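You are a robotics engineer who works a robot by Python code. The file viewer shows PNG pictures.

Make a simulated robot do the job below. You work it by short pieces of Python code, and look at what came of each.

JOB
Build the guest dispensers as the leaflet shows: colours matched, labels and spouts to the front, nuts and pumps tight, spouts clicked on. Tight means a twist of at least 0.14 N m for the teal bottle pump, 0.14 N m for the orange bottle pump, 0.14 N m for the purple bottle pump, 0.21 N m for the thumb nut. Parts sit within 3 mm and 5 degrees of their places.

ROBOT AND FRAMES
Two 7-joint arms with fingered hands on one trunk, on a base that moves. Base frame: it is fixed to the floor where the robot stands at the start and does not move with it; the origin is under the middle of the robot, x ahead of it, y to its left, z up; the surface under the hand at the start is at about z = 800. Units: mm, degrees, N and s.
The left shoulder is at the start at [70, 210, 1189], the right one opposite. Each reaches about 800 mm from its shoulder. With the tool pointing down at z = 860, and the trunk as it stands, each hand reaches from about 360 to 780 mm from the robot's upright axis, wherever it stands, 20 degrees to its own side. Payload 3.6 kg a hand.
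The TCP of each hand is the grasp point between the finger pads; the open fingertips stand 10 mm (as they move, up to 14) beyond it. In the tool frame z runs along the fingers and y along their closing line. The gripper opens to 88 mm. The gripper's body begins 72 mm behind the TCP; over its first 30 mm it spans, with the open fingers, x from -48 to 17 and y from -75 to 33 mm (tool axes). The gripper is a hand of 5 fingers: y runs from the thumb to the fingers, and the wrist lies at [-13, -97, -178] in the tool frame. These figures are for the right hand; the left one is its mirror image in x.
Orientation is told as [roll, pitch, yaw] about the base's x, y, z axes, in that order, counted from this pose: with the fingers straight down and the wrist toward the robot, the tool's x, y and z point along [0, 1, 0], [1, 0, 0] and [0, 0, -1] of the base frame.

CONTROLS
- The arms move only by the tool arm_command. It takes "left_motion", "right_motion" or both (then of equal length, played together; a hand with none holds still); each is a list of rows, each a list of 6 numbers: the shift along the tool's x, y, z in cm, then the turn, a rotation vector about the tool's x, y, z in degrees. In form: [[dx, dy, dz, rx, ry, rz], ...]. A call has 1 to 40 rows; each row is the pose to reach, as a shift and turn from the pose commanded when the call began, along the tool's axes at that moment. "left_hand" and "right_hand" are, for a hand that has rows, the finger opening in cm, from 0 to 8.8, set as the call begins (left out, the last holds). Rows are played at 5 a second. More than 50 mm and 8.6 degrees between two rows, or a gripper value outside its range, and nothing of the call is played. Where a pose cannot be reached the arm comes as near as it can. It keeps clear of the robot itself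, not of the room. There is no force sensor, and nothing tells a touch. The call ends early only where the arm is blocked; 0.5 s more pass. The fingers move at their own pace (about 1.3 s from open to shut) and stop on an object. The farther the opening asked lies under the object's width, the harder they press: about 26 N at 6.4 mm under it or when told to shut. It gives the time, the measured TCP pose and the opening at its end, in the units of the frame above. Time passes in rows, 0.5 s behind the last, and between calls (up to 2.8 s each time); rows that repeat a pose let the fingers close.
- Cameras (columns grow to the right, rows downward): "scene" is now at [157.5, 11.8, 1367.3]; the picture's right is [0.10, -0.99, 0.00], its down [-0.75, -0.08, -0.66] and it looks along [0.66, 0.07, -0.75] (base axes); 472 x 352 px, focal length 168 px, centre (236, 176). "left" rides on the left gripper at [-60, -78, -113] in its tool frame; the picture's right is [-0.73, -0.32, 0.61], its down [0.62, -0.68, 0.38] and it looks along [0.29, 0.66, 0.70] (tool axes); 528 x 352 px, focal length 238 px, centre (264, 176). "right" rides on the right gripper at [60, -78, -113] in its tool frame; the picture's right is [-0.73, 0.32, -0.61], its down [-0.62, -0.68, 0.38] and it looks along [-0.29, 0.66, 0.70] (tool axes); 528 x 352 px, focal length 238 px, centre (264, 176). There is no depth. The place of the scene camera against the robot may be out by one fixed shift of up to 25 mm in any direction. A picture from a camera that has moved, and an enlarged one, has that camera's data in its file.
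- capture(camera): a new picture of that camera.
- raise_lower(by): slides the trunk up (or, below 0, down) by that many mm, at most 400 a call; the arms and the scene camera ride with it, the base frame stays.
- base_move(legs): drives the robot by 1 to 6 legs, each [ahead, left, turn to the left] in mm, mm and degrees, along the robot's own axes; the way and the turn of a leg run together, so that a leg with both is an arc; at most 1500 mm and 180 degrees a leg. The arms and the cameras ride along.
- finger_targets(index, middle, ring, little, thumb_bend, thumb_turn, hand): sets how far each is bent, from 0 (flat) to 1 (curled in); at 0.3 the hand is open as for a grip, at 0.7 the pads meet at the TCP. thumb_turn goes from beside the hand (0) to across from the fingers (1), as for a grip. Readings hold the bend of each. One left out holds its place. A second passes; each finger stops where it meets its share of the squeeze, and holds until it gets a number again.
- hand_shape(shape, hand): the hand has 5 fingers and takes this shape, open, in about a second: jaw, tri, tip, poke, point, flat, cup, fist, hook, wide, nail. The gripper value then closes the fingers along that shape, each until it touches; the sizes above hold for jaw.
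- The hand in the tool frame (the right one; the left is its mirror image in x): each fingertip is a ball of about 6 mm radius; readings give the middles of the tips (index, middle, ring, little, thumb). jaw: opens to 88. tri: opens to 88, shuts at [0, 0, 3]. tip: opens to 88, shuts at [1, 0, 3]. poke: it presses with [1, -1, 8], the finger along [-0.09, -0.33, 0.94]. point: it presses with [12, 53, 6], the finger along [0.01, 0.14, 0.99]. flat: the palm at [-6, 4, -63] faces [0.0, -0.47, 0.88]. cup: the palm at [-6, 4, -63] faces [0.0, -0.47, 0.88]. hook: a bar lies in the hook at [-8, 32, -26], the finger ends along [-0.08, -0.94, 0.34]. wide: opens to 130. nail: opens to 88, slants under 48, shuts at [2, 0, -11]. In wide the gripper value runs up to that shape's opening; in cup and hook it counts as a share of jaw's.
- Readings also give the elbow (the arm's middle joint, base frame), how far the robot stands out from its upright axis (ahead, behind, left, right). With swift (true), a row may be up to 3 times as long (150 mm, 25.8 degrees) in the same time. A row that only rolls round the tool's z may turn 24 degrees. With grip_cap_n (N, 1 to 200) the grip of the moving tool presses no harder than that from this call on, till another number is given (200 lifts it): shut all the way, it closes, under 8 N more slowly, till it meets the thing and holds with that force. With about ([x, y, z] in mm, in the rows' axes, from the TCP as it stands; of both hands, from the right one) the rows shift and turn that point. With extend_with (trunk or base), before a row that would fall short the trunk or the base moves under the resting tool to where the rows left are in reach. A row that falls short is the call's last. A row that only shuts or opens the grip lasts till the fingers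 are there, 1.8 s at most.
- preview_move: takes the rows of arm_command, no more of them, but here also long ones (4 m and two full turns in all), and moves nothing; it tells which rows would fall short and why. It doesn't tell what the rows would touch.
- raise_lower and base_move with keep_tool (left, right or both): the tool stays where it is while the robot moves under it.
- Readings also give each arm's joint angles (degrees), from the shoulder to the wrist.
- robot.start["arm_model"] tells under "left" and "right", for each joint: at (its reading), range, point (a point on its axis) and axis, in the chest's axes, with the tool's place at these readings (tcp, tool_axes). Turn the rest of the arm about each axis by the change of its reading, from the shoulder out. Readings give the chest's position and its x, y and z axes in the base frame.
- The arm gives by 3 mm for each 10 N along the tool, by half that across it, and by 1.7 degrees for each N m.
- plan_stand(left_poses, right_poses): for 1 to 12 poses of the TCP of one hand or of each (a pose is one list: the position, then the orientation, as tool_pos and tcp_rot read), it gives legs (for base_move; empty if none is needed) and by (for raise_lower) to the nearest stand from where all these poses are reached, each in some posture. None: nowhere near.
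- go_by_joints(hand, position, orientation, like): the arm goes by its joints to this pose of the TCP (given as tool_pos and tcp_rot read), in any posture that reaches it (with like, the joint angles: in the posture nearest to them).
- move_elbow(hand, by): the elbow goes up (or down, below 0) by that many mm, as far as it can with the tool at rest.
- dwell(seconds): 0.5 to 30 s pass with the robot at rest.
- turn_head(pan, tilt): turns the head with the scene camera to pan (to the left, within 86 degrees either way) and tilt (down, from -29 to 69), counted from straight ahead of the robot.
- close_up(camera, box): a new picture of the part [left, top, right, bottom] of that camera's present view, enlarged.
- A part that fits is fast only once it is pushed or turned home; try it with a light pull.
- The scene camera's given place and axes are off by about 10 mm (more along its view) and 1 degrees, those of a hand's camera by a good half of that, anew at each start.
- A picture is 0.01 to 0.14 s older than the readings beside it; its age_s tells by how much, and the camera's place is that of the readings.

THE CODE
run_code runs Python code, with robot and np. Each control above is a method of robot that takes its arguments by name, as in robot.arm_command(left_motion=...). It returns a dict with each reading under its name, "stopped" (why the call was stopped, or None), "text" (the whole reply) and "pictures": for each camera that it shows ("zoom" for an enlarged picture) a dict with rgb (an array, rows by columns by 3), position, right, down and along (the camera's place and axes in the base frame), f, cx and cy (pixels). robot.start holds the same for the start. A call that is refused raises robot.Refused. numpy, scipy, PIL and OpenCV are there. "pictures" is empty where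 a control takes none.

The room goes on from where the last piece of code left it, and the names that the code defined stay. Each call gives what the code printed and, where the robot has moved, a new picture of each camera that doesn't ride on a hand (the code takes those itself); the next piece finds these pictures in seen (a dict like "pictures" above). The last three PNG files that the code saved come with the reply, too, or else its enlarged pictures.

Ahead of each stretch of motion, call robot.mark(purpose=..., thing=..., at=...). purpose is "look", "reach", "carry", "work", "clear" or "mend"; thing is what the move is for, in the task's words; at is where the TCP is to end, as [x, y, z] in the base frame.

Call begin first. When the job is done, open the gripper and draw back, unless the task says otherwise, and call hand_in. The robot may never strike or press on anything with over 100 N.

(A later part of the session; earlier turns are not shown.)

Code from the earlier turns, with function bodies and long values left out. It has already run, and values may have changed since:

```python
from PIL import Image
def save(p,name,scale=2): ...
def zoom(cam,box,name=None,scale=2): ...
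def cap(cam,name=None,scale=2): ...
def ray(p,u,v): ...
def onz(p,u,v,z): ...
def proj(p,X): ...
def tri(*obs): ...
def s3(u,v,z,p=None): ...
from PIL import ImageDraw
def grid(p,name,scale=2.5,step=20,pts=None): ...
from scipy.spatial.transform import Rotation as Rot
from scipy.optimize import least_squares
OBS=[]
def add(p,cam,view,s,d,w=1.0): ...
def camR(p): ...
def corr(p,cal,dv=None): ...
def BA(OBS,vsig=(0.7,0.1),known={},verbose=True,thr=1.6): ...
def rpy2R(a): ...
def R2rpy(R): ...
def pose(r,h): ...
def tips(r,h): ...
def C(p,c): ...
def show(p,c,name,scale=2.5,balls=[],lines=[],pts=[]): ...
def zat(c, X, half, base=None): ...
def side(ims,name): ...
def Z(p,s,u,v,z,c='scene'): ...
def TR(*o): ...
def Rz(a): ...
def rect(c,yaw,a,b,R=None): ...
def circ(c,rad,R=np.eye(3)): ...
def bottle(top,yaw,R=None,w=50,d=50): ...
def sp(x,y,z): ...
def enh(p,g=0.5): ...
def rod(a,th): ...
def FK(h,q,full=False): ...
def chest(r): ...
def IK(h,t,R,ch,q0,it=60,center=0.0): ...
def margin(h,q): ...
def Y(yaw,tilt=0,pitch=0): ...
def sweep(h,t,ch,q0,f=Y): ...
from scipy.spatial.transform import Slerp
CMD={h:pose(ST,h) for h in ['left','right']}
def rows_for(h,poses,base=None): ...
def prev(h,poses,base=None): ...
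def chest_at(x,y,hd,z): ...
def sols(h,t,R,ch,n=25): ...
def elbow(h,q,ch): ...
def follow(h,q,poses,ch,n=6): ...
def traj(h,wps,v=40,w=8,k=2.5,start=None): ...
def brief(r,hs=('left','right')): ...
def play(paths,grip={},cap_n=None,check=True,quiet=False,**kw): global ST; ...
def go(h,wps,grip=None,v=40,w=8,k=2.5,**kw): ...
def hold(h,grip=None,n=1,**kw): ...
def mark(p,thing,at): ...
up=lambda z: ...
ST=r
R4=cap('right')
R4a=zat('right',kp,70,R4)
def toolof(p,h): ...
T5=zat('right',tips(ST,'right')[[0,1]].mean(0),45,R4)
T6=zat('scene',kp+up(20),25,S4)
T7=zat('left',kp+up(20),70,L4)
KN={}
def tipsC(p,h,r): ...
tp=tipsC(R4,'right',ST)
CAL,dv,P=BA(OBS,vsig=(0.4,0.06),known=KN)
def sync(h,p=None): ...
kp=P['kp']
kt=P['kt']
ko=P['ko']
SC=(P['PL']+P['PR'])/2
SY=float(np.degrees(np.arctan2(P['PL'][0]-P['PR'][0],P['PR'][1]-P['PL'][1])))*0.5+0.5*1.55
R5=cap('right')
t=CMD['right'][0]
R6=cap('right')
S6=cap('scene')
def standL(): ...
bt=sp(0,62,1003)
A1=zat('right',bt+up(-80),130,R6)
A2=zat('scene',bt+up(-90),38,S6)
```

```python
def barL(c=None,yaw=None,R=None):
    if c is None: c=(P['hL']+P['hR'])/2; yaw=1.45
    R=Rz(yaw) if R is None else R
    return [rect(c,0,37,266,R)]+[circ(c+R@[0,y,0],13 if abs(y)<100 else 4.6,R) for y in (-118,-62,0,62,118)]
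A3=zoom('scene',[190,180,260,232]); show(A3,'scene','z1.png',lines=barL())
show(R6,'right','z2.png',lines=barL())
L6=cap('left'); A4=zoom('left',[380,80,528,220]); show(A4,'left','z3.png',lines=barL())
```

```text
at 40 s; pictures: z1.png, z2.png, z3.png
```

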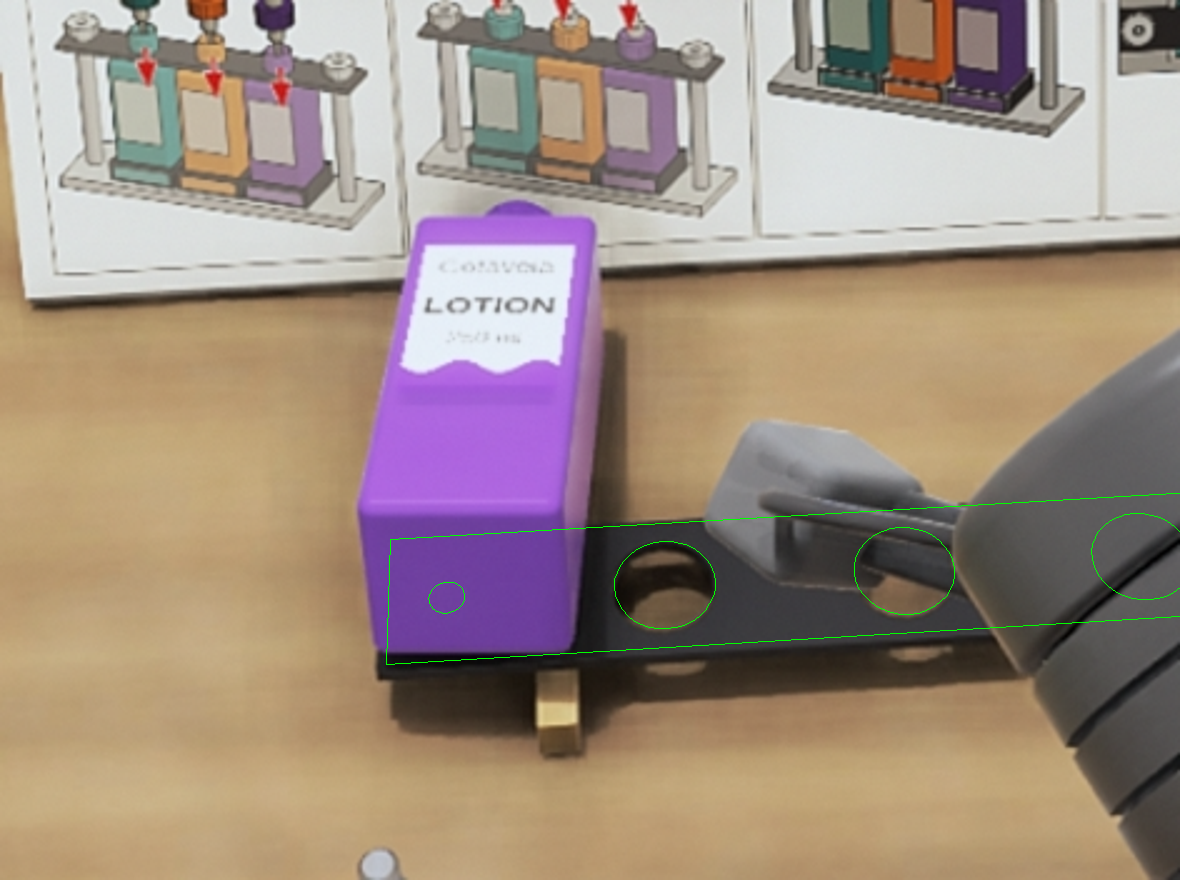

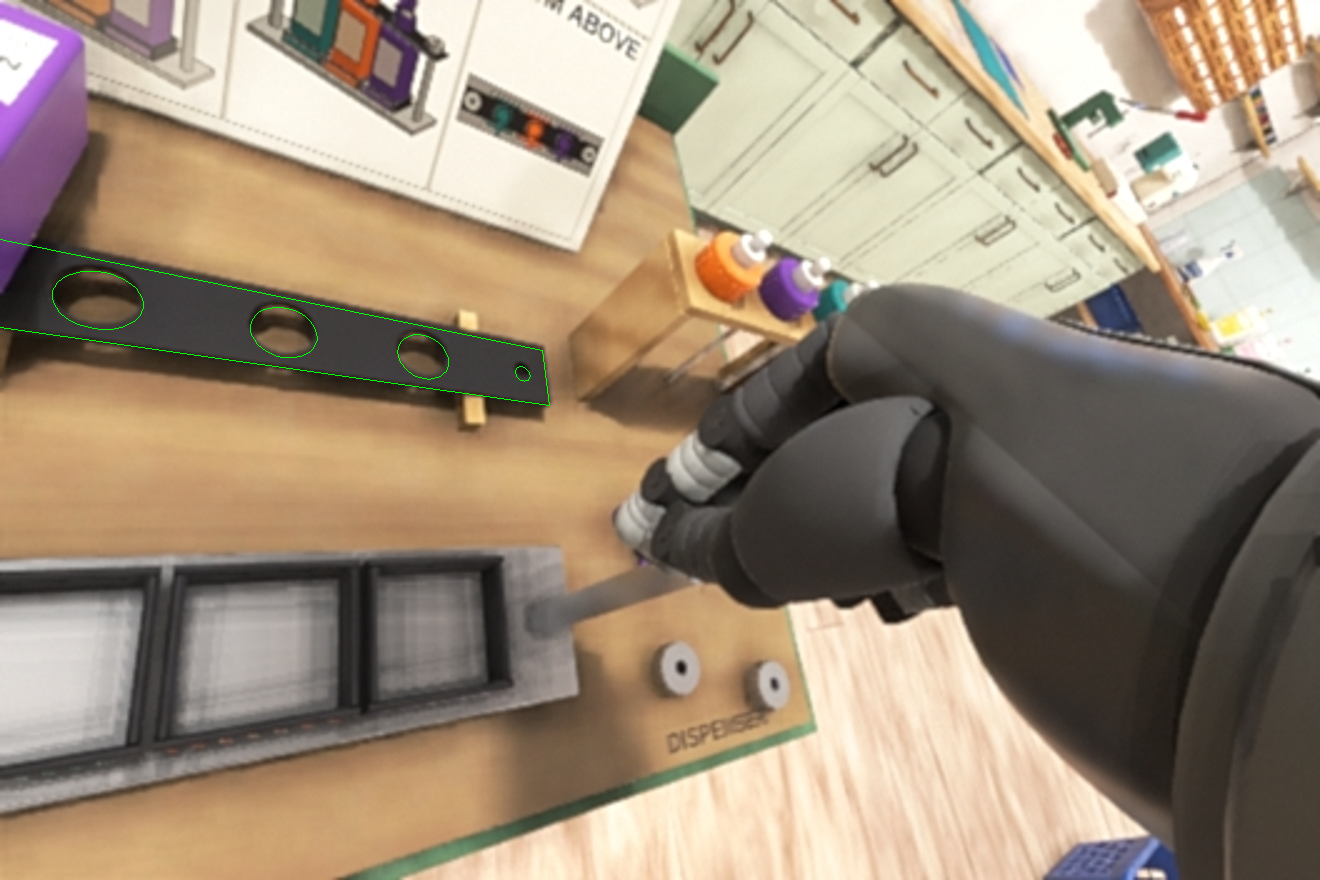

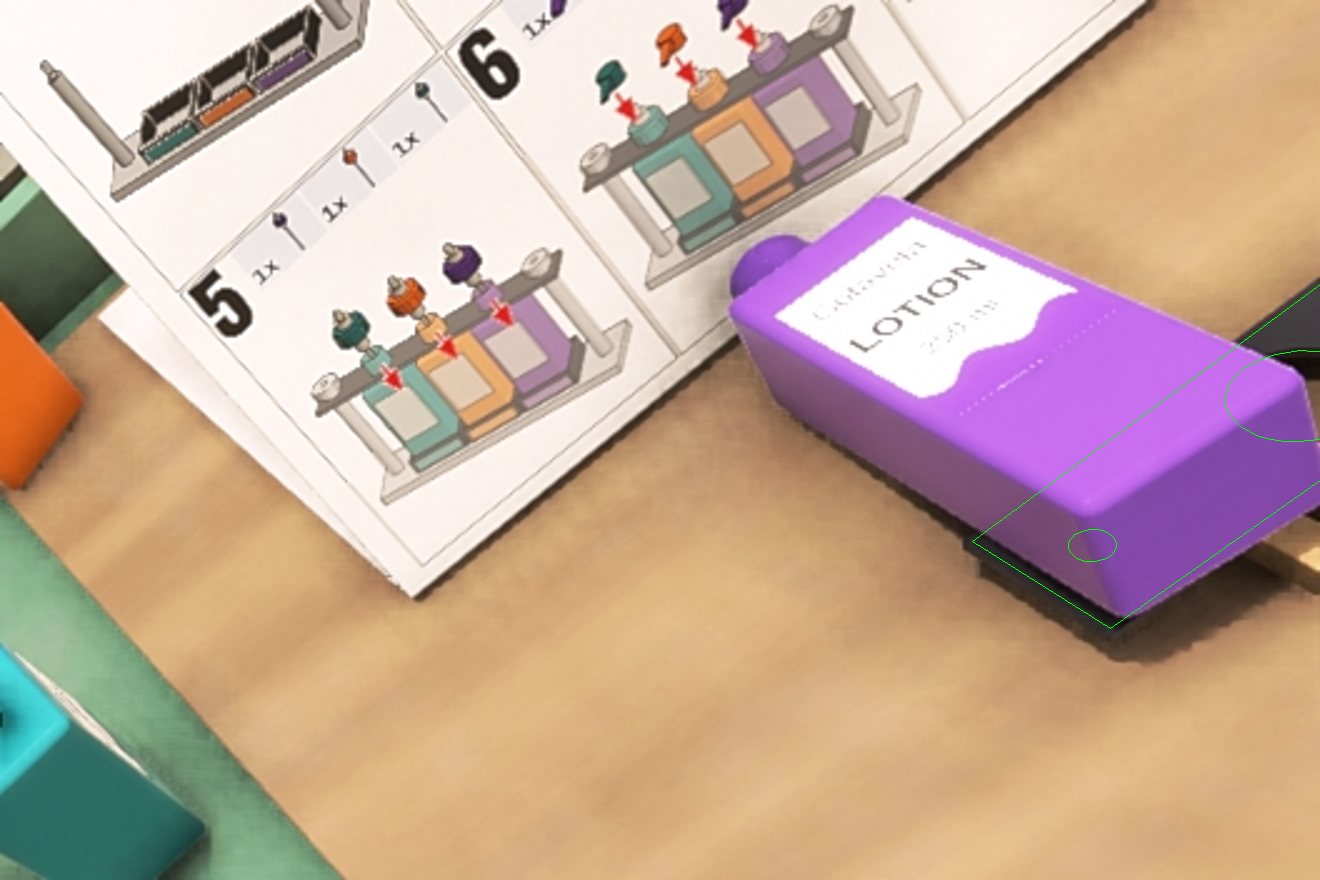

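```python
import cv2
from scipy.ndimage import map_coordinates, gaussian_filter
from scipy.spatial import ConvexHull
def cyl(r,z0,z1,n=36,c=(0,0)): a=np.linspace(0,2*np.pi,n,endpoint=False); return np.array([[c[0]+r*np.cos(t),c[1]+r*np.sin(t),z] for z in (z0,z1) for t in a])
def rbox(a,b,z0,z1,r):
    V=[]
    for sx in(-1,1):
        for sy in(-1,1):
            for sz,z in((-1,z0+r),(1,z1-r)):
                for th in (0,30,60,90):
                    for ph in (0,45,90):
                        t_,p_=np.radians(th),np.radians(ph)
                        V.append([sx*(a/2-r+r*np.cos(t_)*np.cos(p_)),sy*(b/2-r+r*np.sin(t_)*np.cos(p_)),z+sz*r*np.sin(p_)])
    return np.array(V)
BOT=[rbox(50,50,0,120,2.5),cyl(11.7,119,145)]   # origin at the foot, x = label normal
def score(rgb,col):
    x=rgb.astype(float)+8; r_,g,b=x[...,0],x[...,1],x[...,2]; s=(r_+g+b)/3+10
    if col=='purple': v=(np.minimum(r_*1.2,b)-g*1.1)/s/0.3
    if col=='teal': v=(np.minimum(g,b*1.05)-r_*1.15)/s/0.4
    if col=='orange': v=((r_-b)/s-0.75)/0.4
    return np.clip(v,0,1)
def projN(q,X):
    d=X-q['position']; z=d@q['along']; return np.c_[q['cx']+q['f']*(d@q['right'])/z,q['cy']+q['f']*(d@q['down'])/z]
def sil(q,parts,t,R,step=5):
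    hulls=[];out=[]
    for V in parts:
        uv=projN(q,t+V@R.T); H=ConvexHull(uv); hulls.append((V,uv,H))
    for i,(V,uv,H) in enumerate(hulls):
        idx=H.vertices; acc=0
        for a,b in zip(idx,np.roll(idx,-1)):
            L=np.linalg.norm(uv[b]-uv[a]); 
            if L<1e-6: continue
            d=(uv[b]-uv[a])/L; n=np.array([d[1],-d[0]])
            while acc<L:
                s=acc/L; acc+=step; Xo=V[a]*(1-s)+V[b]*s; u=projN(q,(t+R@Xo)[None])[0]
                if any(j!=i and (H2.equations[:,:2]@u+H2.equations[:,2]).max()<2 for j,(_,_,H2) in enumerate(hulls)): continue
                out.append((Xo,u,n))
            acc-=L
    return out
def drawsil(p,c,parts,t,R,name=None,scale=2.5,q=None,marks=None,extra=[]):
    q=q or C(p,c); im=show(p,c,'t.png',scale,lines=extra); d=ImageDraw.Draw(im)
    for Xo,u,n in sil(q,parts,t,R,3): d.ellipse([u[0]*scale-1,u[1]*scale-1,u[0]*scale+1,u[1]*scale+1],fill=(0,255,0))
    for u in marks or []: d.ellipse([u[0]*scale-1.5,u[1]*scale-1.5,u[0]*scale+1.5,u[1]*scale+1.5],fill=(255,0,0))
    if name: im.save(name)
    return im
def fitsil(views,parts,col,t,R,sig=(20,20,20,10,10,10),rng_mm=(6,4,2.5,1.5,1.2),piv=(0,0,0),hand_rej=True):
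    t0,R0_=np.array(t,float),R; x=np.zeros(6); piv=np.array(piv,float)
    def T(x):
        Rr=Rot.from_rotvec(np.radians(x[3:])).as_matrix()@R0_; return t0+R0_@piv+x[:3]-Rr@piv,Rr
    pre=[]
    for vw in views:
        p,c=vw[:2]; q=vw[2] if len(vw)>2 else C(p,c)
        rgb=gaussian_filter(p['rgb'].astype(float),(0.7,0.7,0)); pre.append((q,score(rgb,col) if isinstance(col,str) else col(rgb),rgb))
    for rm in rng_mm:
        t,R=T(x); M=[]
        for q,sc,rgb in pre:
            ppm=q['f']/((t+R@piv-q['position'])@q['along']); N=max(3,rm*ppm); ss=np.arange(-N,N+.01,.5); m=[]; H,W=sc.shape
            for Xo,u,n in sil(q,parts,t,R):
                if not(4<u[0]<W-4 and 4<u[1]<H-4): continue
                f=lambda im,s: map_coordinates(im,[u[1]+n[1]*s-.5,u[0]+n[0]*s-.5],order=1,mode='nearest')
                g=f(sc,ss-2)-f(sc,ss+2); k=g.argmax()
                if g[k]<0.35: continue
                # refine on colour gradient
                s2=ss[k]+np.arange(-2,2.01,.25); gg=sum((f(rgb[...,j],s2-.7)-f(rgb[...,j],s2+.7))**2 for j in range(3)); s=(s2*gg**2).sum()/((gg**2).sum()+1e-9)
                o=np.array([f(rgb[...,j],np.array([s+3.5]))[0] for j in range(3)])
                m.append((Xo,u+n*s,n))
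            M.append((q,np.array([a[0] for a in m]).reshape(-1,3),np.array([a[1] for a in m]).reshape(-1,2),np.array([a[2] for a in m]).reshape(-1,2),ppm))
        def res(x):
            t,R=T(x); return np.concatenate([((projN(q,t+X@R.T)-U)*Nn).sum(1)/max(0.8,0.25*ppm,rm*ppm/6) for q,X,U,Nn,ppm in M]+[x/np.array(sig)*2])
        s=least_squares(res,x,loss='cauchy'); x=s.x
    t,R=T(x); sd=np.sqrt(np.diag(np.linalg.pinv(s.jac.T@s.jac)))*2
    print('fit n',[len(m[1]) for m in M],'inl',round(float((np.abs(s.fun)<1.5).mean()),2),'x',np.round(x,1),'sd',np.round(sd,2).tolist())
    return t,R,[list(m[2]) for m in M]
a=TR((A3,'scene',2.5,415,217),(A4,'left',2.5,730,310))[0];b=TR((A3,'scene',2.5,598,217),(A4,'left',2.5,885,195))[0]
c=TR((A3,'scene',2.5,360,510),(A4,'left',2.5,1085,510))[0];d=TR((A3,'scene',2.5,565,510),(A4,'left',2.5,1298,378))[0]
print(a,b,c,d)
zz=(a+b-c-d);zz/=np.linalg.norm(zz);yy=(b+d-a-c);yy-=zz*(yy@zz);yy/=np.linalg.norm(yy);xx=np.cross(yy,zz)
Rb=np.array([xx,yy,zz]).T; tb=(c+d)/2-24*xx-zz
tb,Rb,mk=fitsil([(A3,'scene'),(A4,'left'),(R6,'right')],BOT,'purple',tb,Rb,piv=(0,0,60))
print(tb,np.round(Rb,3).tolist())
drawsil(A3,'scene',BOT,tb,Rb,'z1.png',marks=mk[0]);drawsil(A4,'left',BOT,tb,Rb,'z2.png',marks=mk[1])
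```

```text
[630.8  43.2 863.7] [630.1  92.9 859.8] [741.1  38.  889.3] [742.6  86.5 887.2]
fit n [100, 113, 25] inl 0.83 x [ 2.1  1.1  2.1  3.7 -2.3  0.6] sd [0.44, 0.16, 0.47, 0.54, 0.41, 0.22]
[749.9  61.5 869.3] [[-0.267, 0.053, -0.962], [-0.004, 0.998, 0.056], [0.964, 0.019, -0.266]]
at 40 s; pictures: z1.png, t.png, z2.png
```

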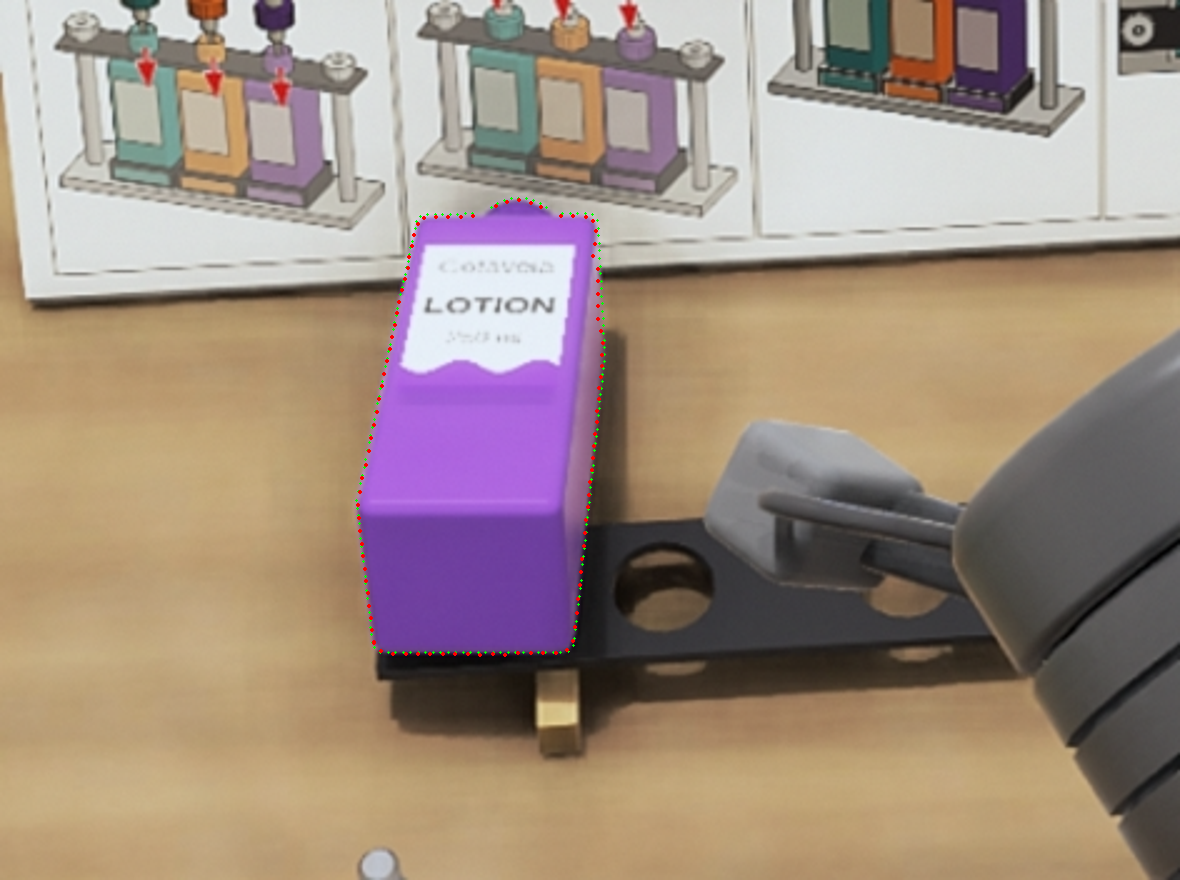

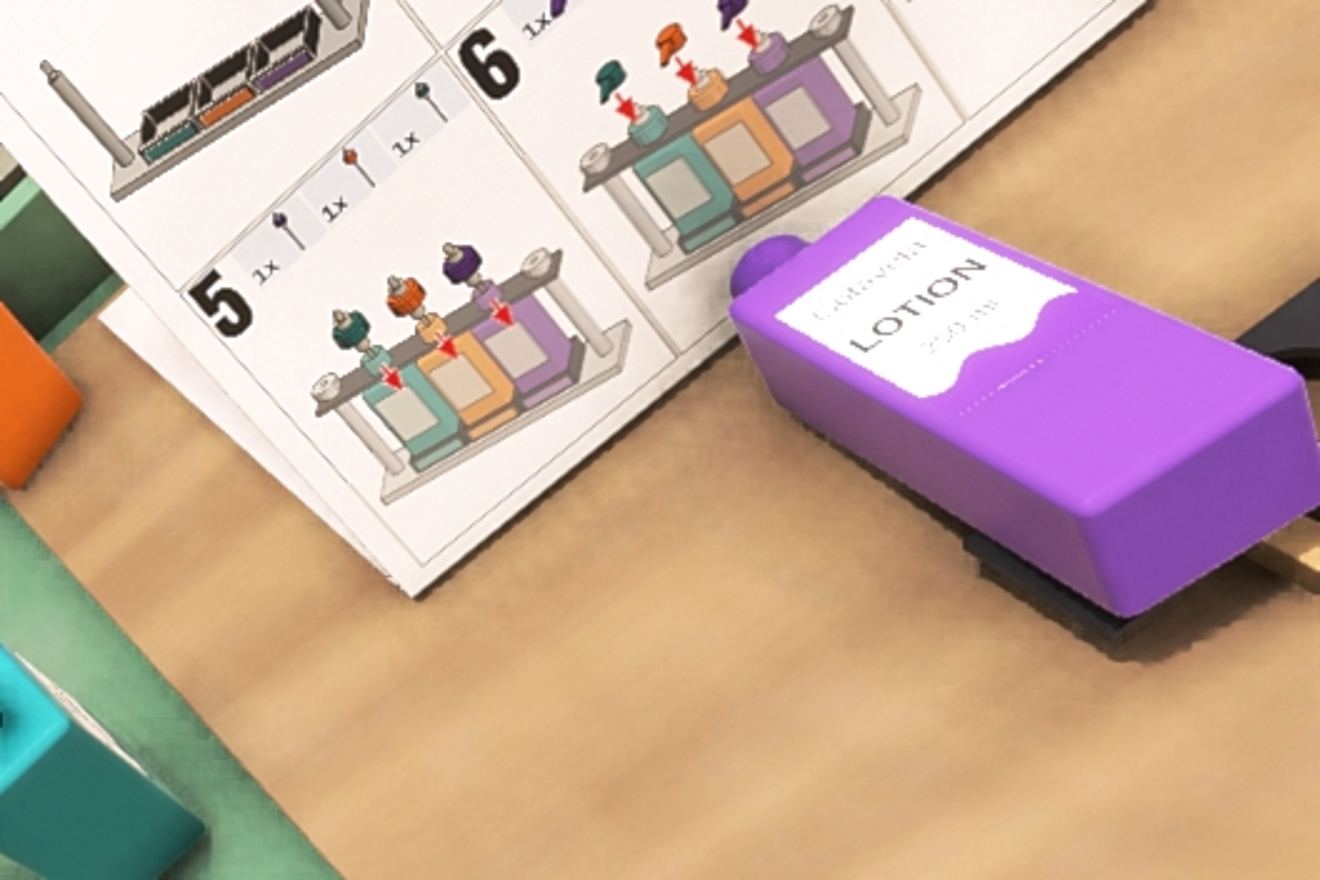

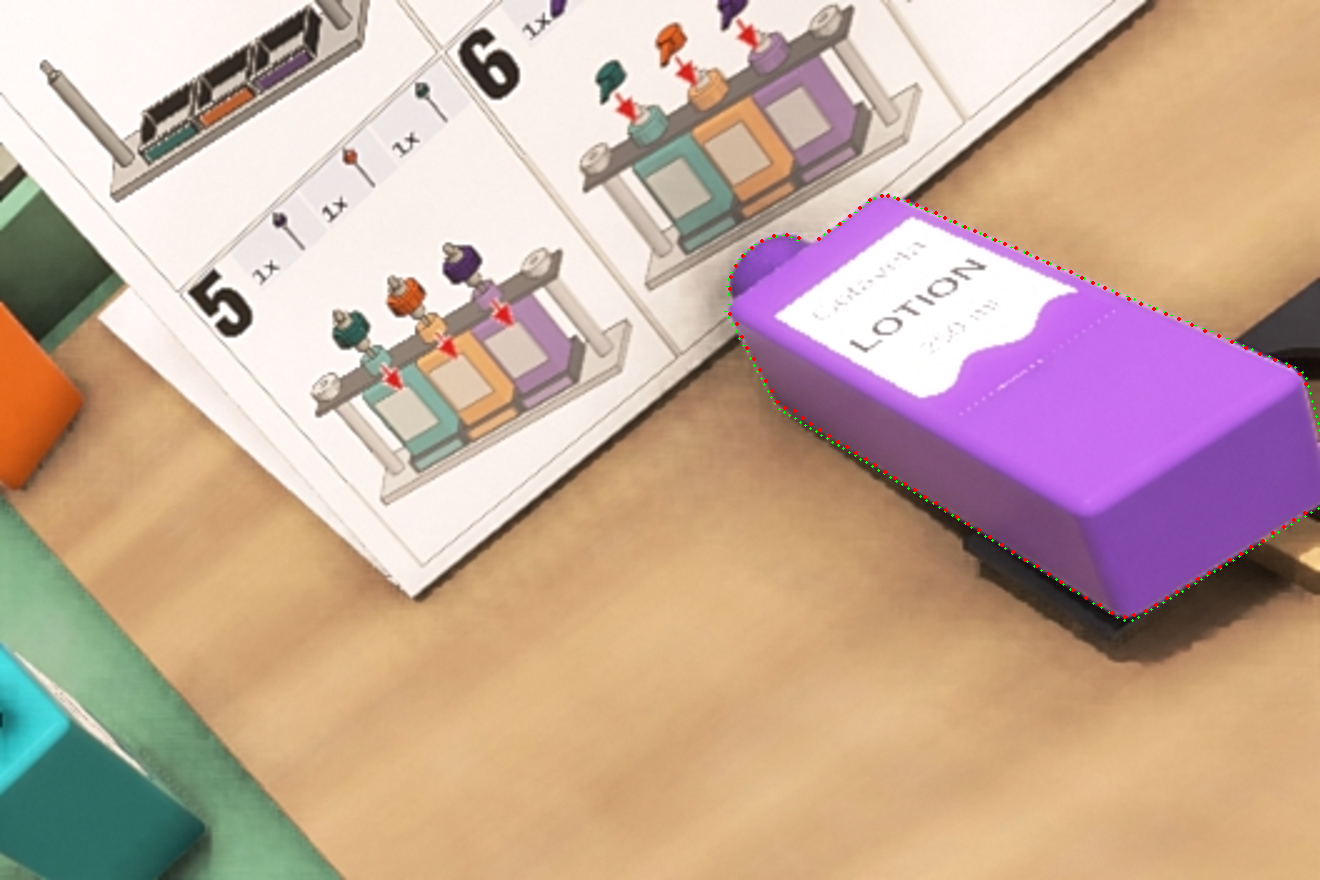

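```python
def show(p,c,name,scale=2.5,balls=[],lines=[],pts=[],q=None):
    q=q or C(p,c)
    im=Image.fromarray(p['rgb']); im=im.resize((int(im.width*scale),int(im.height*scale)),Image.BICUBIC); d=ImageDraw.Draw(im)
    for X,rad in balls:
        v=np.array(X)-q['position']; v/=np.linalg.norm(v); a=np.cross(v,[0.3,0.1,1]);a/=np.linalg.norm(a);b=np.cross(v,a)
        d.line([tuple(proj(q,X+rad*(a*np.cos(t)+b*np.sin(t)))*scale) for t in np.linspace(0,2*np.pi,40)],fill=(255,0,0),width=1)
    for L in lines: d.line([tuple(proj(q,X)*scale) for X in L],fill=(0,255,0),width=1)
    for X in pts:
        u,v=proj(q,X)*scale; d.line([u-6,v,u+6,v],fill=(255,0,0)); d.line([u,v-6,u,v+6],fill=(255,0,0))
    if name and name!='t.png': im.save(name)
    return im
def graspPB(side,tilt,hgt=80):
    # grasp in bottle frame; side=+1: tool y = +bottle y ; tilt: hand above horizontal once upright
    y=np.array([0,side,0.]); a=np.radians(tilt); z=np.array([-np.cos(a),0,-np.sin(a)]); return np.array([0,0,hgt]),np.array([np.cross(y,z),y,z]).T
def comp(A,B): return A[0]+A[1]@B[0],A[1]@B[1]
def inv(A): return -A[1].T@A[0],A[1].T
PB=(tb,Rb); TGT=lambda y,dz=0:(sp(0,y,823.5+dz),Rz(SY))
import time
t0=time.time()
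for h,side in [('right',1),('left',1),('left',-1),('right',-1)]:
  G=graspPB(side,5)
  for b in [(1280,120,178,1130),(1290,-25,140,1200),(1280,-60,180,1150),(1290,-40,205,1150),(1290,50,210,1150)]:
    ch=chest_at(*b); pk=comp(PB,G); 
    ss=sols(h,*pk,ch,n=8)
    seq=[(pk[0]+up(100),pk[1]),(sp(-60,62,980),comp(TGT(62),G)[1]),comp(TGT(62,40),G),comp(TGT(62),G)]
    best=sorted([(follow(h,q,seq,ch),np.round(q).tolist()) for q in ss[:3]],key=lambda a:(a[0][0]>1,-a[0][1]))
    print(h,side,b,best[:1])
print(time.time()-t0)
```

```text
right 1 (1280, 120, 178, 1130) []
right 1 (1290, -25, 140, 1200) []
right 1 (1280, -60, 180, 1150) []
right 1 (1290, -40, 205, 1150) []
right 1 (1290, 50, 210, 1150) []
left 1 (1280, 120, 178, 1130) []
left 1 (1290, -25, 140, 1200) [((np.float64(0.0), 4, [[69, 59, -73, 67, 123, -73, -48], [20, 22, -51, 117, -45, -67, -20], [0, 5, -41, 115, -63, -53, -28], [-1, 7, -42, 108, -69, -51, -18]]), [52.0, 50.0, -58.0, 55.0, 113.0, -72.0, -57.0])]
left 1 (1280, -60, 180, 1150) []
left 1 (1290, -40, 205, 1150) []
left 1 (1290, 50, 210, 1150) []
left -1 (1280, 120, 178, 1130) []
left -1 (1290, -25, 140, 1200) []
left -1 (1280, -60, 180, 1150) []
left -1 (1290, -40, 205, 1150) []
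left -1 (1290, 50, 210, 1150) []
right -1 (1280, 120, 178, 1130) []
right -1 (1290, -25, 140, 1200) []
right -1 (1280, -60, 180, 1150) []
right -1 (1290, -40, 205, 1150) [((np.float64(0.0), 3, [[97, 59, -111, 64, -39, 78, 119], [102, 143, -124, 131, -3, 21, -22], [51, 124, -122, 132, 64, 57, -93], [35, 111, -116, 126, 72, 70, -102]]), [79.0, 55.0, -101.0, 56.0, -41.0, 73.0, 112.0])]
right -1 (1290, 50, 210, 1150) [((np.float64(16.0), 3, [[94, 59, -105, 69, -43, 72, 129], [82, 131, -126, 141, -106, -27, 79], [31, 112, -113, 141, -100, -70, 64], [24, 103, -110, 137, -96, -75, 59]]), [79.0, 55.0, -100.0, 62.0, -43.0, 66.0, 120.0])]
7.757025718688965
at 40 s; pictures: none, as the robot has not moved
```

```python
def seg_d(Pn,a,b):
    a=np.array(a,float);b=np.array(b,float); s=np.clip((Pn-a)@(b-a)/((b-a)@(b-a)),0,1); return np.linalg.norm(Pn-a-s[:,None]*(b-a),axis=1)
def box_d(Pn,c,R,half):
    q=np.abs((Pn-c)@R)-half; return np.linalg.norm(np.maximum(q,0),axis=1)+np.minimum(q.max(1),0)
LF=np.array([[469,-76,1079],[619,-72,814],[606,349,814.]]); e1=LF[0]-LF[1];e2=LF[2]-LF[1]; n1=e1/np.linalg.norm(e1); n2=e2-n1*(e2@n1);n2/=np.linalg.norm(n2)
OBST={'leaflet':lambda Pn:box_d(Pn,LF[1]+e1/2+e2/2,np.array([n1,n2,np.cross(n1,n2)]).T,np.array([153,213,3])),
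 'table':lambda Pn:box_d(Pn,np.array([665,-180,412]),Rz(1.6),np.array([300,700,400])),
 'rail':lambda Pn:box_d(Pn,np.array([372,-180,830]),Rz(1.6),np.array([12,700,45])),
 'PL':lambda Pn:seg_d(Pn,sp(0,-118,820),sp(0,-118,955))-7,'PR':lambda Pn:seg_d(Pn,sp(0,118,820),sp(0,118,955))-7,
 'rack':lambda Pn:box_d(Pn,np.array([701.5,410.5,870]),Rz(1.6),np.array([25,75,58])),
 'pumps':lambda Pn:box_d(Pn,np.array([701.5,410.5,945]),Rz(1.6),np.array([17,67,22]))}
def bot_d(t,R): return lambda Pn:np.minimum(box_d(Pn,t+R[:,2]*60,R,np.array([25,25,60])),box_d(Pn,t+R[:,2]*132,R,np.array([12,12,13])))
def handpts(h,op=70):
    m=1 if h=='right' else -1; S=[]
    for x in (5,-9,-23,-36):
        zt=-16 if x==-36 else 2
        S+=[(x,op/2+6,zt,6),(x,op/2+16,zt-22,7),(x,op/4+32,-48,8),(x,24,-72,10),(x,0,-90,14),(x,-30,-105,14)]
    S+=[(0,-op/2-6,2,7),(0,-op/2-12,-22,8),(0,-op/4-32,-45,11),(2,-48,-70,16),(-5,-55,-95,20),(60,-78,-113,22),(30,-80,-130,14),(-13,-70,-135,38),(-13,-97,-178,45)]
    S=np.array(S,float);S[:,0]*=m; return S
def clear(h,t,R,q=None,ch=None,extra={},op=70,held=None):
    S=handpts(h,op); Pn=t+S[:,:3]@R.T; rad=S[:,3]
    if q is not None:
        Ps=ch[0]+FK(h,q,True)[2]@ch[1].T; A=np.array([Ps[3]+(Ps[5]-Ps[3])*s for s in np.linspace(0,1,8)]); Pn=np.r_[Pn,A];rad=np.r_[rad,np.linspace(60,42,8)]
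    if held is not None: Pn=np.r_[Pn,t+held@R.T]; rad=np.r_[rad,np.zeros(len(held))]
    d={k:float((f(Pn)-rad).min()) for k,f in {**OBST,**extra}.items()}; k=min(d,key=d.get); return round(d[k]),k
def graspUP(yaw,tilt,hgt=100):
    # left hand, closing line horizontal; tilt leans the wrist to the index side
    return np.array([0,0,hgt]),Y(yaw,tilt)
OB=(ko-up(145),Rz(101)); TB=(kt-up(145),Rz(95))
res=[]
for b in [(1290,y,hd,z) for y in (-60,0,60) for hd in (125,135,145) for z in (1200,1280)]:
    ch=chest_at(*b); out=[]
    G=graspPB(1,5); pk=comp(PB,G); q,e=IK('left',*pk,ch,[52,50,-58,55,113,-72,-57],center=20)
    f=follow('left',q,[(pk[0]+up(100),pk[1]),(sp(-60,62,980),comp(TGT(62),G)[1]),comp(TGT(62,40),G),comp(TGT(62),G)],ch,n=4); out.append((round(e),f[0],f[1]))
    G=graspUP(0,28,104); pk=comp(OB,G); q,e=IK('left',*pk,ch,[70,50,-70,40,90,-50,-57],center=20)
    f=follow('left',q,[(pk[0]+[150,-40,100],Rz(-30)@pk[1]),comp(TGT(0,150),G),comp(TGT(0),G)],ch,n=5); out.append((round(e),round(q[3]),f[0],f[1],f[2][-1]))
    print(b,out)
print(comp(OB,G))
```

```text
(1290, -60, 125, 1200) [(0, np.float64(0.2), 3), (0, 46, np.float64(0.0), 3, [-63, 120, 33, 109, 153, -40, -135])]
(1290, -60, 125, 1280) [(0, np.float64(0.0), 11), (0, 26, np.float64(37.9), 3, [-63, 128, 21, 111, 161, -25, -145])]
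(1290, -60, 135, 1200) [(0, np.float64(0.0), 3), (0, 39, np.float64(0.0), 7, [66, 54, -78, 100, 116, -63, -110])]
(1290, -60, 135, 1280) [(0, np.float64(0.0), 11), (3, 12, np.float64(0.0), 10, [54, 49, -74, 93, 111, -61, -117])]
(1290, -60, 145, 1200) [(0, np.float64(0.0), 7), (0, 14, np.float64(0.0), 7, [71, 38, -83, 90, 117, -66, -112])]
(1290, -60, 145, 1280) [(9, np.float64(0.0), 8), (26, 23, np.float64(0.0), 10, [61, 34, -80, 82, 112, -64, -120])]
(1290, 0, 125, 1200) [(0, np.float64(121.0), 3), (0, 37, np.float64(14.8), 3, [-54, 107, 27, 116, 141, -44, -131])]
(1290, 0, 125, 1280) [(0, np.float64(0.0), 14), (6, 8, np.float64(303.9), 3, [55, 18, -111, 5, 161, -78, -163])]
(1290, 0, 135, 1200) [(0, np.float64(0.0), 5), (0, 31, np.float64(0.0), 3, [-63, 128, 32, 109, 159, -41, -143])]
(1290, 0, 135, 1280) [(0, np.float64(0.0), 11), (17, 20, np.float64(44.6), 3, [-63, 135, 22, 113, 161, -26, -148])]
(1290, 0, 145, 1200) [(0, np.float64(0.0), 7), (5, 7, np.float64(273.0), 3, [70, -4, -123, 5, 161, -78, -149])]
(1290, 0, 145, 1280) [(0, np.float64(0.0), 7), (33, 5, np.float64(240.4), 3, [63, -2, -122, 5, 161, -78, -158])]
(1290, 60, 125, 1200) [(0, np.float64(26.6), 3), (2, 11, np.float64(94.5), 3, [-30, 77, 15, 122, 116, -67, -118])]
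(1290, 60, 125, 1280) [(0, np.float64(0.0), 8), (31, 5, np.float64(342.0), 3, [50, 23, -108, 5, 161, -78, -169])]
(1290, 60, 135, 1200) [(0, np.float64(0.0), 3), (4, 11, np.float64(75.7), 3, [-60, 113, 32, 116, 144, -46, -136])]
(1290, 60, 135, 1280) [(0, np.float64(0.0), 9), (31, 23, np.float64(21.1), 3, [-63, 125, 18, 113, 161, -31, -157])]
(1290, 60, 145, 1200) [(0, np.float64(0.0), 5), (19, 6, np.float64(314.7), 3, [67, 1, -123, 5, 161, -78, -154])]
(1290, 60, 145, 1280) [(0, np.float64(0.0), 7), (45, 5, np.float64(280.7), 3, [59, 3, -122, 5, 161, -78, -163])]
(array([ 437.7, -133.5,  914.9]), array([[-0.9, -0.2, -0.5],
       [-0.2,  1. , -0.1],
       [ 0.5,  0. , -0.9]]))
at 40 s; pictures: none, as the robot has not moved
```

```python
def simpath(h,q,poses,ch,extra={},op=70,held=None,n=5):
    t0,R0_=FK(h,q); t0=ch[0]+ch[1]@t0;R0_=ch[1]@R0_
    for t,R in poses:
        sl=Slerp([0,1],Rot.from_matrix([R0_,R])); worst=0;mm=99;cl=(999,'')
        for s in np.linspace(0,1,n+1)[1:]:
            tt,RR=t0+(t-t0)*s,sl(s).as_matrix(); q,e=IK(h,tt,RR,ch,q,it=24,center=10); worst=max(worst,e); mm=min(mm,margin(h,q)); cl=min(cl,clear(h,tt,RR,q,ch,extra,op,held))
        print('  ',np.round(t),'err',round(worst),'marg',round(mm),cl,np.round(q).astype(int).tolist(),'elbow',np.round(elbow(h,q,ch))); t0,R0_=t,R
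    return q
ch=chest_at(1295,-75,133,1250)
G=graspPB(1,6); pk=comp(PB,G); q,e=IK('left',pk[0]+up(150),pk[1],ch,[60,55,-65,60,113,-72,-57],center=20); print(np.round(q),e)
q=simpath('left',q,[pk,(pk[0]+up(90),pk[1]),(sp(-70,50,980),comp(TGT(62),G)[1]),comp(TGT(62,40),G),comp(TGT(62),G),(comp(TGT(62),G)[0]+[70,0,10],comp(TGT(62),G)[1])],ch,op=64)
G2_=graspUP(90,0,100); pk2=comp(TB,G2_); ex={'purple':bot_d(*TGT(62))}
q=simpath('left',q,[(np.array([900,0,1060]),Y(140,30)),(pk2[0]+up(80),pk2[1]),pk2,(pk2[0]+up(100),pk2[1]),comp(TGT(-62,140),G2_),comp(TGT(-62),G2_),comp(TGT(-62,90),G2_)],ch,ex,op=64)
G3_=graspUP(0,28,104); pk3=comp(OB,G3_); ex['teal']=bot_d(*TGT(-62))
q=simpath('left',q,[(pk3[0]+[150,-40,110],pk3[1]),(pk3[0]+[30,0,70],pk3[1]),pk3,(pk3[0]+[30,-20,60],pk3[1]),(pk3[0]+[200,-30,120],Rz(-30)@pk3[1]),comp(TGT(0,150),G3_),comp(TGT(0),G3_)],ch,ex,op=64)
print('right')
q,e=IK('right',np.array([930,390,1020]),Y(200),ch,ST['right_joint angles'],center=20); print(np.round(q),e)
```

```text
[ 66.  62. -70.  66. 123. -71. -46.] 0.0035054345635698904
   [673.  66. 848.] err 0 marg 11 (20, 'table') [49, 47, -58, 43, 117, -69, -64] elbow [ 821. -177. 1113.]
   [673.  66. 938.] err 0 marg 11 (32, 'leaflet') [55, 58, -62, 60, 119, -70, -51] elbow [ 807. -218. 1157.]
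   [796. 223. 980.] err 0 marg 7 (24, 'PR') [21, 26, -52, 107, -48, -67, -8] elbow [ 929. -158.  992.]
   [866. 236. 943.] err 0 marg 21 (-2, 'PR') [3, 5, -39, 102, -69, -53, -14] elbow [1063. -147.  945.]
   [866. 236. 903.] err 0 marg 28 (5, 'PR') [3, 6, -40, 95, -75, -52, -5] elbow [1061. -148.  945.]
   [936. 236. 913.] err 0 marg 23 (8, 'PR') [-2, 0, -45, 98, -82, -57, -7] elbow [1104. -148.  943.]
   [ 900    0 1060] err 85 marg 3 (22, 'purple') [-16, -20, -22, 141, -71, -78, -16] elbow [1216. -129.  970.]
   [ 611. -202.  979.] err 90 marg 3 (115, 'PL') [87, 1, 105, 108, -47, -60, -71] elbow [ 864.   32. 1227.]
   [ 611. -202.  899.] err 0 marg 23 (78, 'table') [76, 2, 110, 101, -35, -57, -71] elbow [ 869.   22. 1167.]
   [ 611. -202.  999.] err 0 marg 22 (98, 'table') [95, 2, 107, 109, -51, -57, -75] elbow [ 860.   28. 1268.]
   [ 869.  112. 1063.] err 39 marg 3 (94, 'PL') [135, -20, 144, 127, -79, -73, -138] elbow [1007.   57. 1440.]
   [869. 112. 923.] err 39 marg 3 (-3, 'PL') [107, -20, 144, 118, -59, -77, -149] elbow [ 965.  102. 1314.]
   [ 869.  112. 1013.] err 39 marg 3 (0, 'PL') [125, -20, 144, 126, -71, -75, -144] elbow [ 987.   78. 1398.]
   [ 588. -174. 1025.] err 0 marg 3 (72, 'teal') [116, 20, 119, 99, -68, -73, -169] elbow [ 826.  -70. 1360.]
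   [ 468. -134.  985.] err 0 marg 8 (2, 'leaflet') [89, 25, 112, 58, -53, -71, -139] elbow [ 802.  -80. 1236.]
   [ 438. -134.  915.] err 0 marg 9 (14, 'leaflet') [64, 36, 90, 25, -21, -63, -121] elbow [ 805. -158. 1150.]
   [ 468. -154.  975.] err 0 marg 3 (20, 'leaflet') [81, 26, 104, 56, -42, -77, -136] elbow [ 803.  -89. 1201.]
   [ 638. -164. 1035.] err 57 marg 3 (22, 'leaflet') [164, 50, 132, 97, -137, -44, -169] elbow [ 868. -290. 1418.]
   [ 867.  174. 1077.] err 271 marg 3 (90, 'teal') [167, 62, 144, 141, -161, -23, -169] elbow [ 858. -320. 1373.]
   [867. 174. 927.] err 270 marg 3 (14, 'purple') [167, 99, 144, 133, -161, -6, -169] elbow [ 871. -367. 1182.]
right
[ 112.   27. -133.   93.  -89.   19. -169.] 55.04714519149472
at 40 s; pictures: none, as the robot has not moved
```

```python
ch=chest_at(1295,-75,133,1250)
G=graspPB(1,6,70); pk=comp(PB,G); q,e=IK('left',pk[0]+up(150),pk[1],ch,[60,55,-65,60,113,-72,-57],center=20); print(np.round(q),e)
pl=comp(TGT(62),G); mid=Slerp([0,1],Rot.from_matrix([pk[1],pl[1]]))
q=simpath('left',q,[pk,(pk[0]+[15,0,80],pk[1]),(np.array([780,150,990]),mid(0.6).as_matrix()),(sp(0,45,980),pl[1]),comp(TGT(62,40),G),pl,(pl[0]+[60,-5,10],pl[1])],ch,op=60)
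ex={'purple':bot_d(*TGT(62))}
G3_=graspUP(0,28,104); pk3=comp(OB,G3_)
q=simpath('left',q,[(np.array([900,140,1060]),mid(0.7).as_matrix()),(np.array([760,0,1060]),mid(0.1).as_matrix()),(pk3[0]+[130,-50,90],pk3[1]),(pk3[0]+[35,-10,65],pk3[1]),pk3,(pk3[0]+[20,-15,50],pk3[1]),(pk3[0]+[200,-50,120],Rz(-20)@pk3[1]),comp(TGT(0,150),G3_),comp(TGT(0),G3_),comp(TGT(0,80),G3_)],ch,ex,op=66)
G2_=graspUP(0,15,102); pk2=comp(TB,G2_); ex['orange']=bot_d(*TGT(0))
q=simpath('left',q,[(pk2[0]+[20,0,110],pk2[1]),pk2,(pk2[0]+up(100),pk2[1]),comp(TGT(-62,150),G2_),comp(TGT(-62),G2_),comp(TGT(-62,90),G2_)],ch,ex,op=66)
print('right')
q,e=IK('right',np.array([1047,383,1030]),Y(160),ch,ST['right_joint angles'],center=20); print(np.round(q),e)
```

```text
[ 65.  64. -70.  70. 122. -70. -44.] 0.0028993166758535106
   [683.  65. 851.] err 0 marg 13 (23, 'table') [47, 49, -58, 49, 117, -67, -61] elbow [ 821. -192. 1113.]
   [698.  65. 931.] err 0 marg 14 (39, 'table') [50, 60, -59, 69, 117, -66, -47] elbow [ 813. -238. 1151.]
   [780 150 990] err 0 marg 14 (57, 'PL') [54, 59, -73, 125, 17, -67, 17] elbow [ 811. -228. 1151.]
   [866. 219. 980.] err 0 marg 4 (26, 'PR') [1, 6, -37, 112, -64, -55, -24] elbow [1067. -157.  944.]
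   [866. 236. 933.] err 0 marg 27 (6, 'PR') [3, 5, -39, 101, -71, -53, -12] elbow [1065. -147.  945.]
   [866. 236. 893.] err 0 marg 28 (6, 'PR') [3, 6, -41, 93, -76, -52, -2] elbow [1060. -148.  945.]
   [926. 231. 903.] err 0 marg 25 (10, 'PR') [-2, 2, -44, 97, -82, -56, -5] elbow [1098. -153.  943.]
   [ 900  140 1060] err 19 marg 3 (20, 'purple') [-6, -20, -20, 141, -35, -78, -71] elbow [1179.  -91.  964.]
   [ 760    0 1060] err 316 marg 3 (91, 'PL') [128, 1, 132, 109, -100, -78, -134] elbow [ 906.   -0. 1425.]
   [ 568. -184. 1005.] err 0 marg 4 (67, 'leaflet') [112, 25, 121, 92, -67, -72, -168] elbow [ 813.  -85. 1339.]
   [ 473. -144.  980.] err 0 marg 8 (7, 'leaflet') [89, 26, 112, 60, -53, -72, -141] elbow [ 801.  -82. 1234.]
   [ 438. -134.  915.] err 0 marg 9 (15, 'leaflet') [64, 36, 90, 25, -21, -63, -122] elbow [ 805. -158. 1150.]
   [ 458. -149.  965.] err 0 marg 3 (26, 'leaflet') [72, 27, 94, 50, -29, -78, -128] elbow [ 807. -101. 1169.]
   [ 638. -184. 1035.] err 21 marg 3 (20, 'leaflet') [167, 49, 127, 101, -130, -39, -169] elbow [ 876. -295. 1426.]
   [ 867.  174. 1077.] err 271 marg 3 (105, 'PL') [167, 62, 144, 141, -161, -23, -169] elbow [ 858. -320. 1373.]
   [867. 174. 927.] err 270 marg 3 (15, 'purple') [167, 99, 144, 133, -161, -6, -169] elbow [ 871. -367. 1182.]
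   [ 867.  174. 1007.] err 266 marg 3 (17, 'purple') [167, 78, 144, 140, -161, -12, -169] elbow [ 851. -351. 1292.]
   [ 631. -202. 1011.] err 16 marg 3 (57, 'PL') [143, 41, 127, 95, -110, -53, -160] elbow [ 838. -211. 1413.]
   [ 611. -202.  901.] err 0 marg 5 (77, 'leaflet') [105, 40, 136, 81, -84, -67, -167] elbow [ 791. -151. 1290.]
   [ 611. -202. 1001.] err 0 marg 6 (80, 'leaflet') [129, 37, 126, 89, -99, -63, -160] elbow [ 818. -168. 1382.]
   [ 869.  112. 1075.] err 108 marg 3 (90, 'PL') [132, -20, 144, 106, -114, -78, -169] elbow [1002.   63. 1430.]
   [869. 112. 925.] err 105 marg 3 (11, 'orange') [103, -20, 144, 80, -113, -78, -169] elbow [ 962.  105. 1292.]
   [ 869.  112. 1015.] err 101 marg 3 (14, 'orange') [121, -20, 144, 99, -112, -78, -169] elbow [ 982.   85. 1383.]
right
[  94.   52. -103.  118. -120.   53. -130.] 0.0004513090645509581
at 40 s; pictures: none, as the robot has not moved
```

```python
def leg_to(cur,tgt):
    dth=np.radians(((tgt[2]-cur[2])+180)%360-180); d=Rz(-cur[2])[:2,:2]@(np.array(tgt[:2])-cur[:2])
    if abs(dth)<1e-4: return [float(d[0]),float(d[1]),0.]
    V=np.array([[np.sin(dth),-(1-np.cos(dth))],[1-np.cos(dth),np.sin(dth)]])/dth; a=np.linalg.solve(V,d); return [float(a[0]),float(a[1]),float(np.degrees(dth))]
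mark('mend','purple bottle',[779,264,1066])
go('right',[(CMD['right'][0]+up(35),Y(150)),(np.array([779,264,1066]),Y(205))],grip=70)
lg=leg_to(np.array([1278,118,178.3]),[1295,-75,133]); print(lg)
mark('mend','purple bottle',[741,61,1175])
ST=robot.base_move(legs=[lg])
ST=robot.raise_lower(by=-36)
ST=robot.turn_head(pan=25,tilt=52)
print(ST['text'])
for h in CMD: CMD[h]=pose(ST,h)
```

```text
t=43.1 stopped=None
 right: [ 781.2  265.1 1065.2] rpy [0.1, 0.4, -154.9] err [ 2.2  1.1 -0.8] [0.08, -0.4, 0.1] w=67.8 q=[114, 47, -128, 120, -120, 41, -119]
 right joints allow a turn about the tool's z of: [130.0, -20.0]
[-97.58540446130229, 173.30083706437154, -45.30000000000001]
time: 47.9
left_tool_pos: [742.2, 54.7, 1176.2]
left_tcp_rot: [-0.1, 0.2, 134.1]
left_gripper_width: 87.4
left_shape: jaw
left_bend: [0.3, 0.3, 0.3, 0.3, 0.3, 0.97]
left_fingertips: [[-4.7, 49.8, 1.8], [8.8, 50.6, 2.8], [22.4, 49.8, 0.1], [36.4, 48.4, -16.3], [-0.4, -51.1, 0.9]]
left_joint angles: [-11.2, 121.1, 15.6, 121.8, 89.8, -48.6, 49.3]
left_elbow: [868.3, -305.7, 1410.8]
right_tool_pos: [1043.3, 379.6, 1029.9]
right_tcp_rot: [0.1, 0.4, 161.0]
right_gripper_width: 67.8
right_shape: tri
right_bend: [0.38, 0.38, 0.95, 0.97, 0.4, 0.98]
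right_fingertips: [[7.3, 40.9, 3.2], [-6.8, 40.4, 3.6], [-20.9, -5.7, -46.2], [-30.7, -7.0, -51.6], [-0.1, -42.8, 1.6]]
right_joint angles: [113.9, 46.8, -127.8, 119.5, -120.3, 40.8, -118.4]
right_elbow: [1399.6, 423.4, 1328.6]
trunk travel left (down, up): [-787.0, 153.0]
robot x, y, heading: [1299.7, -74.4, 134.0]
stands out: [563.0, 267.0, 548.0, 492.0]
chest position: [1293.7, -70.2, 1252.3]
chest axes: [[-0.6956, 0.7184, -0.0024], [-0.7184, -0.6956, -0.0004], [-0.0019, 0.0014, 1.0]]
head pan, tilt: [25.1, 51.9]
at 48 s; pictures: scene
```

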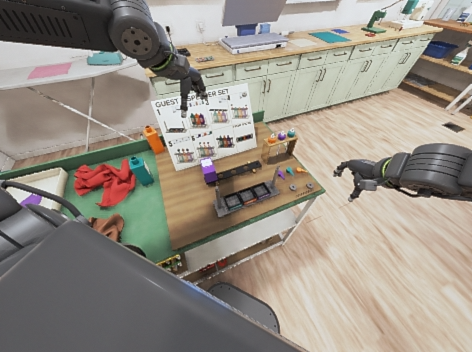

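```python
ch=chest(ST); q0=np.array(ST['left_joint angles'])
tg=pk[0]+[25,0,170]
q1,e=IK('left',tg,pk[1],ch,[60,60,-65,70,120,-70,-44],center=20); print(np.round(q1),e)
for s in np.linspace(0,1,7):
    q=q0+(q1-q0)*s; t,R=FK('left',q); t=ch[0]+ch[1]@t;R=ch[1]@R; print(np.round(t),clear('left',t,R,q,ch,op=88))
mark('mend','purple bottle',pk[0])
ST=robot.go_by_joints(hand='left',position=tg.tolist(),orientation=R2rpy(pk[1]).tolist(),like=q1.tolist())
CMD['left']=(tg,pk[1]); brief(ST)
print(prev('left',traj('left',[pk,(pk[0]+[15,0,80],pk[1])])))
```

```text
[ 66.  67. -70.  80. 121. -68. -38.] 0.0019898457915848685
[ 745.   53. 1176.] (227, 'PL')
[ 696.   -6. 1167.] (186, 'leaflet')
[ 673.  -44. 1136.] (146, 'leaflet')
[ 669.  -50. 1094.] (118, 'leaflet')
[ 677.  -26. 1055.] (109, 'leaflet')
[ 692.   16. 1030.] (120, 'leaflet')
[ 708.   65. 1021.] (139, 'leaflet')
t=51.0 stopped=None
 left: [ 707.3   65.9 1020.1] rpy [-21.6, -1.0, 87.0] err [-0.2  0.5 -0.6] [-0.09, -0.14, 0.03] w=87.4 q=[63, 67, -66, 81, 120, -69, -37]
 right: [1042.2  379.3 1029.4] rpy [0.1, 0.4, 161.0] err [-1.1 -0.3 -0.5] [0.0, 0.0, 0.0] w=67.8 q=[115, 47, -128, 120, -120, 41, -119]
every row is in reach
left fingertips at the last pose, as now bent (base frame): [[706.0, 114.0, 932.0], [693.0, 116.0, 926.0], [679.0, 117.0, 923.0], [661.0, 115.0, 933.0], [695.0, 16.0, 929.0]]
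at 51 s; pictures: scene
```

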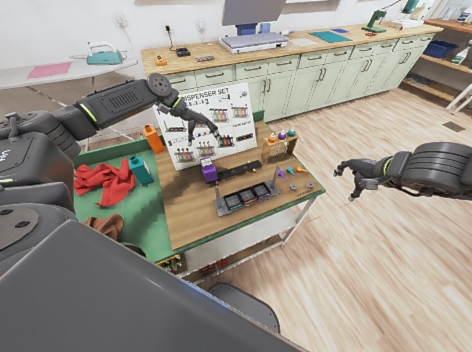

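```python
L7=cap('left');S7=cap('scene');R7=cap('right')
B2=zat('left',comp(PB,(np.array([0,0,60]),np.eye(3)))[0],110,L7)
B3=zat('scene',np.array([790,150,880]),50,S7)
B4=zat('right',sp(0,0,880),130,R7)
drawsil(L7,'left',BOT,tb,Rb,'z1.png',extra=standL()+barL())
drawsil(B3,'scene',BOT,tb,Rb,'z2.png',extra=standL()+barL())
drawsil(B4,'right',BOT,tb,Rb,'z3.png',extra=standL()+barL())
```

```text
at 51 s; pictures: z1.png, z2.png, z3.png
```

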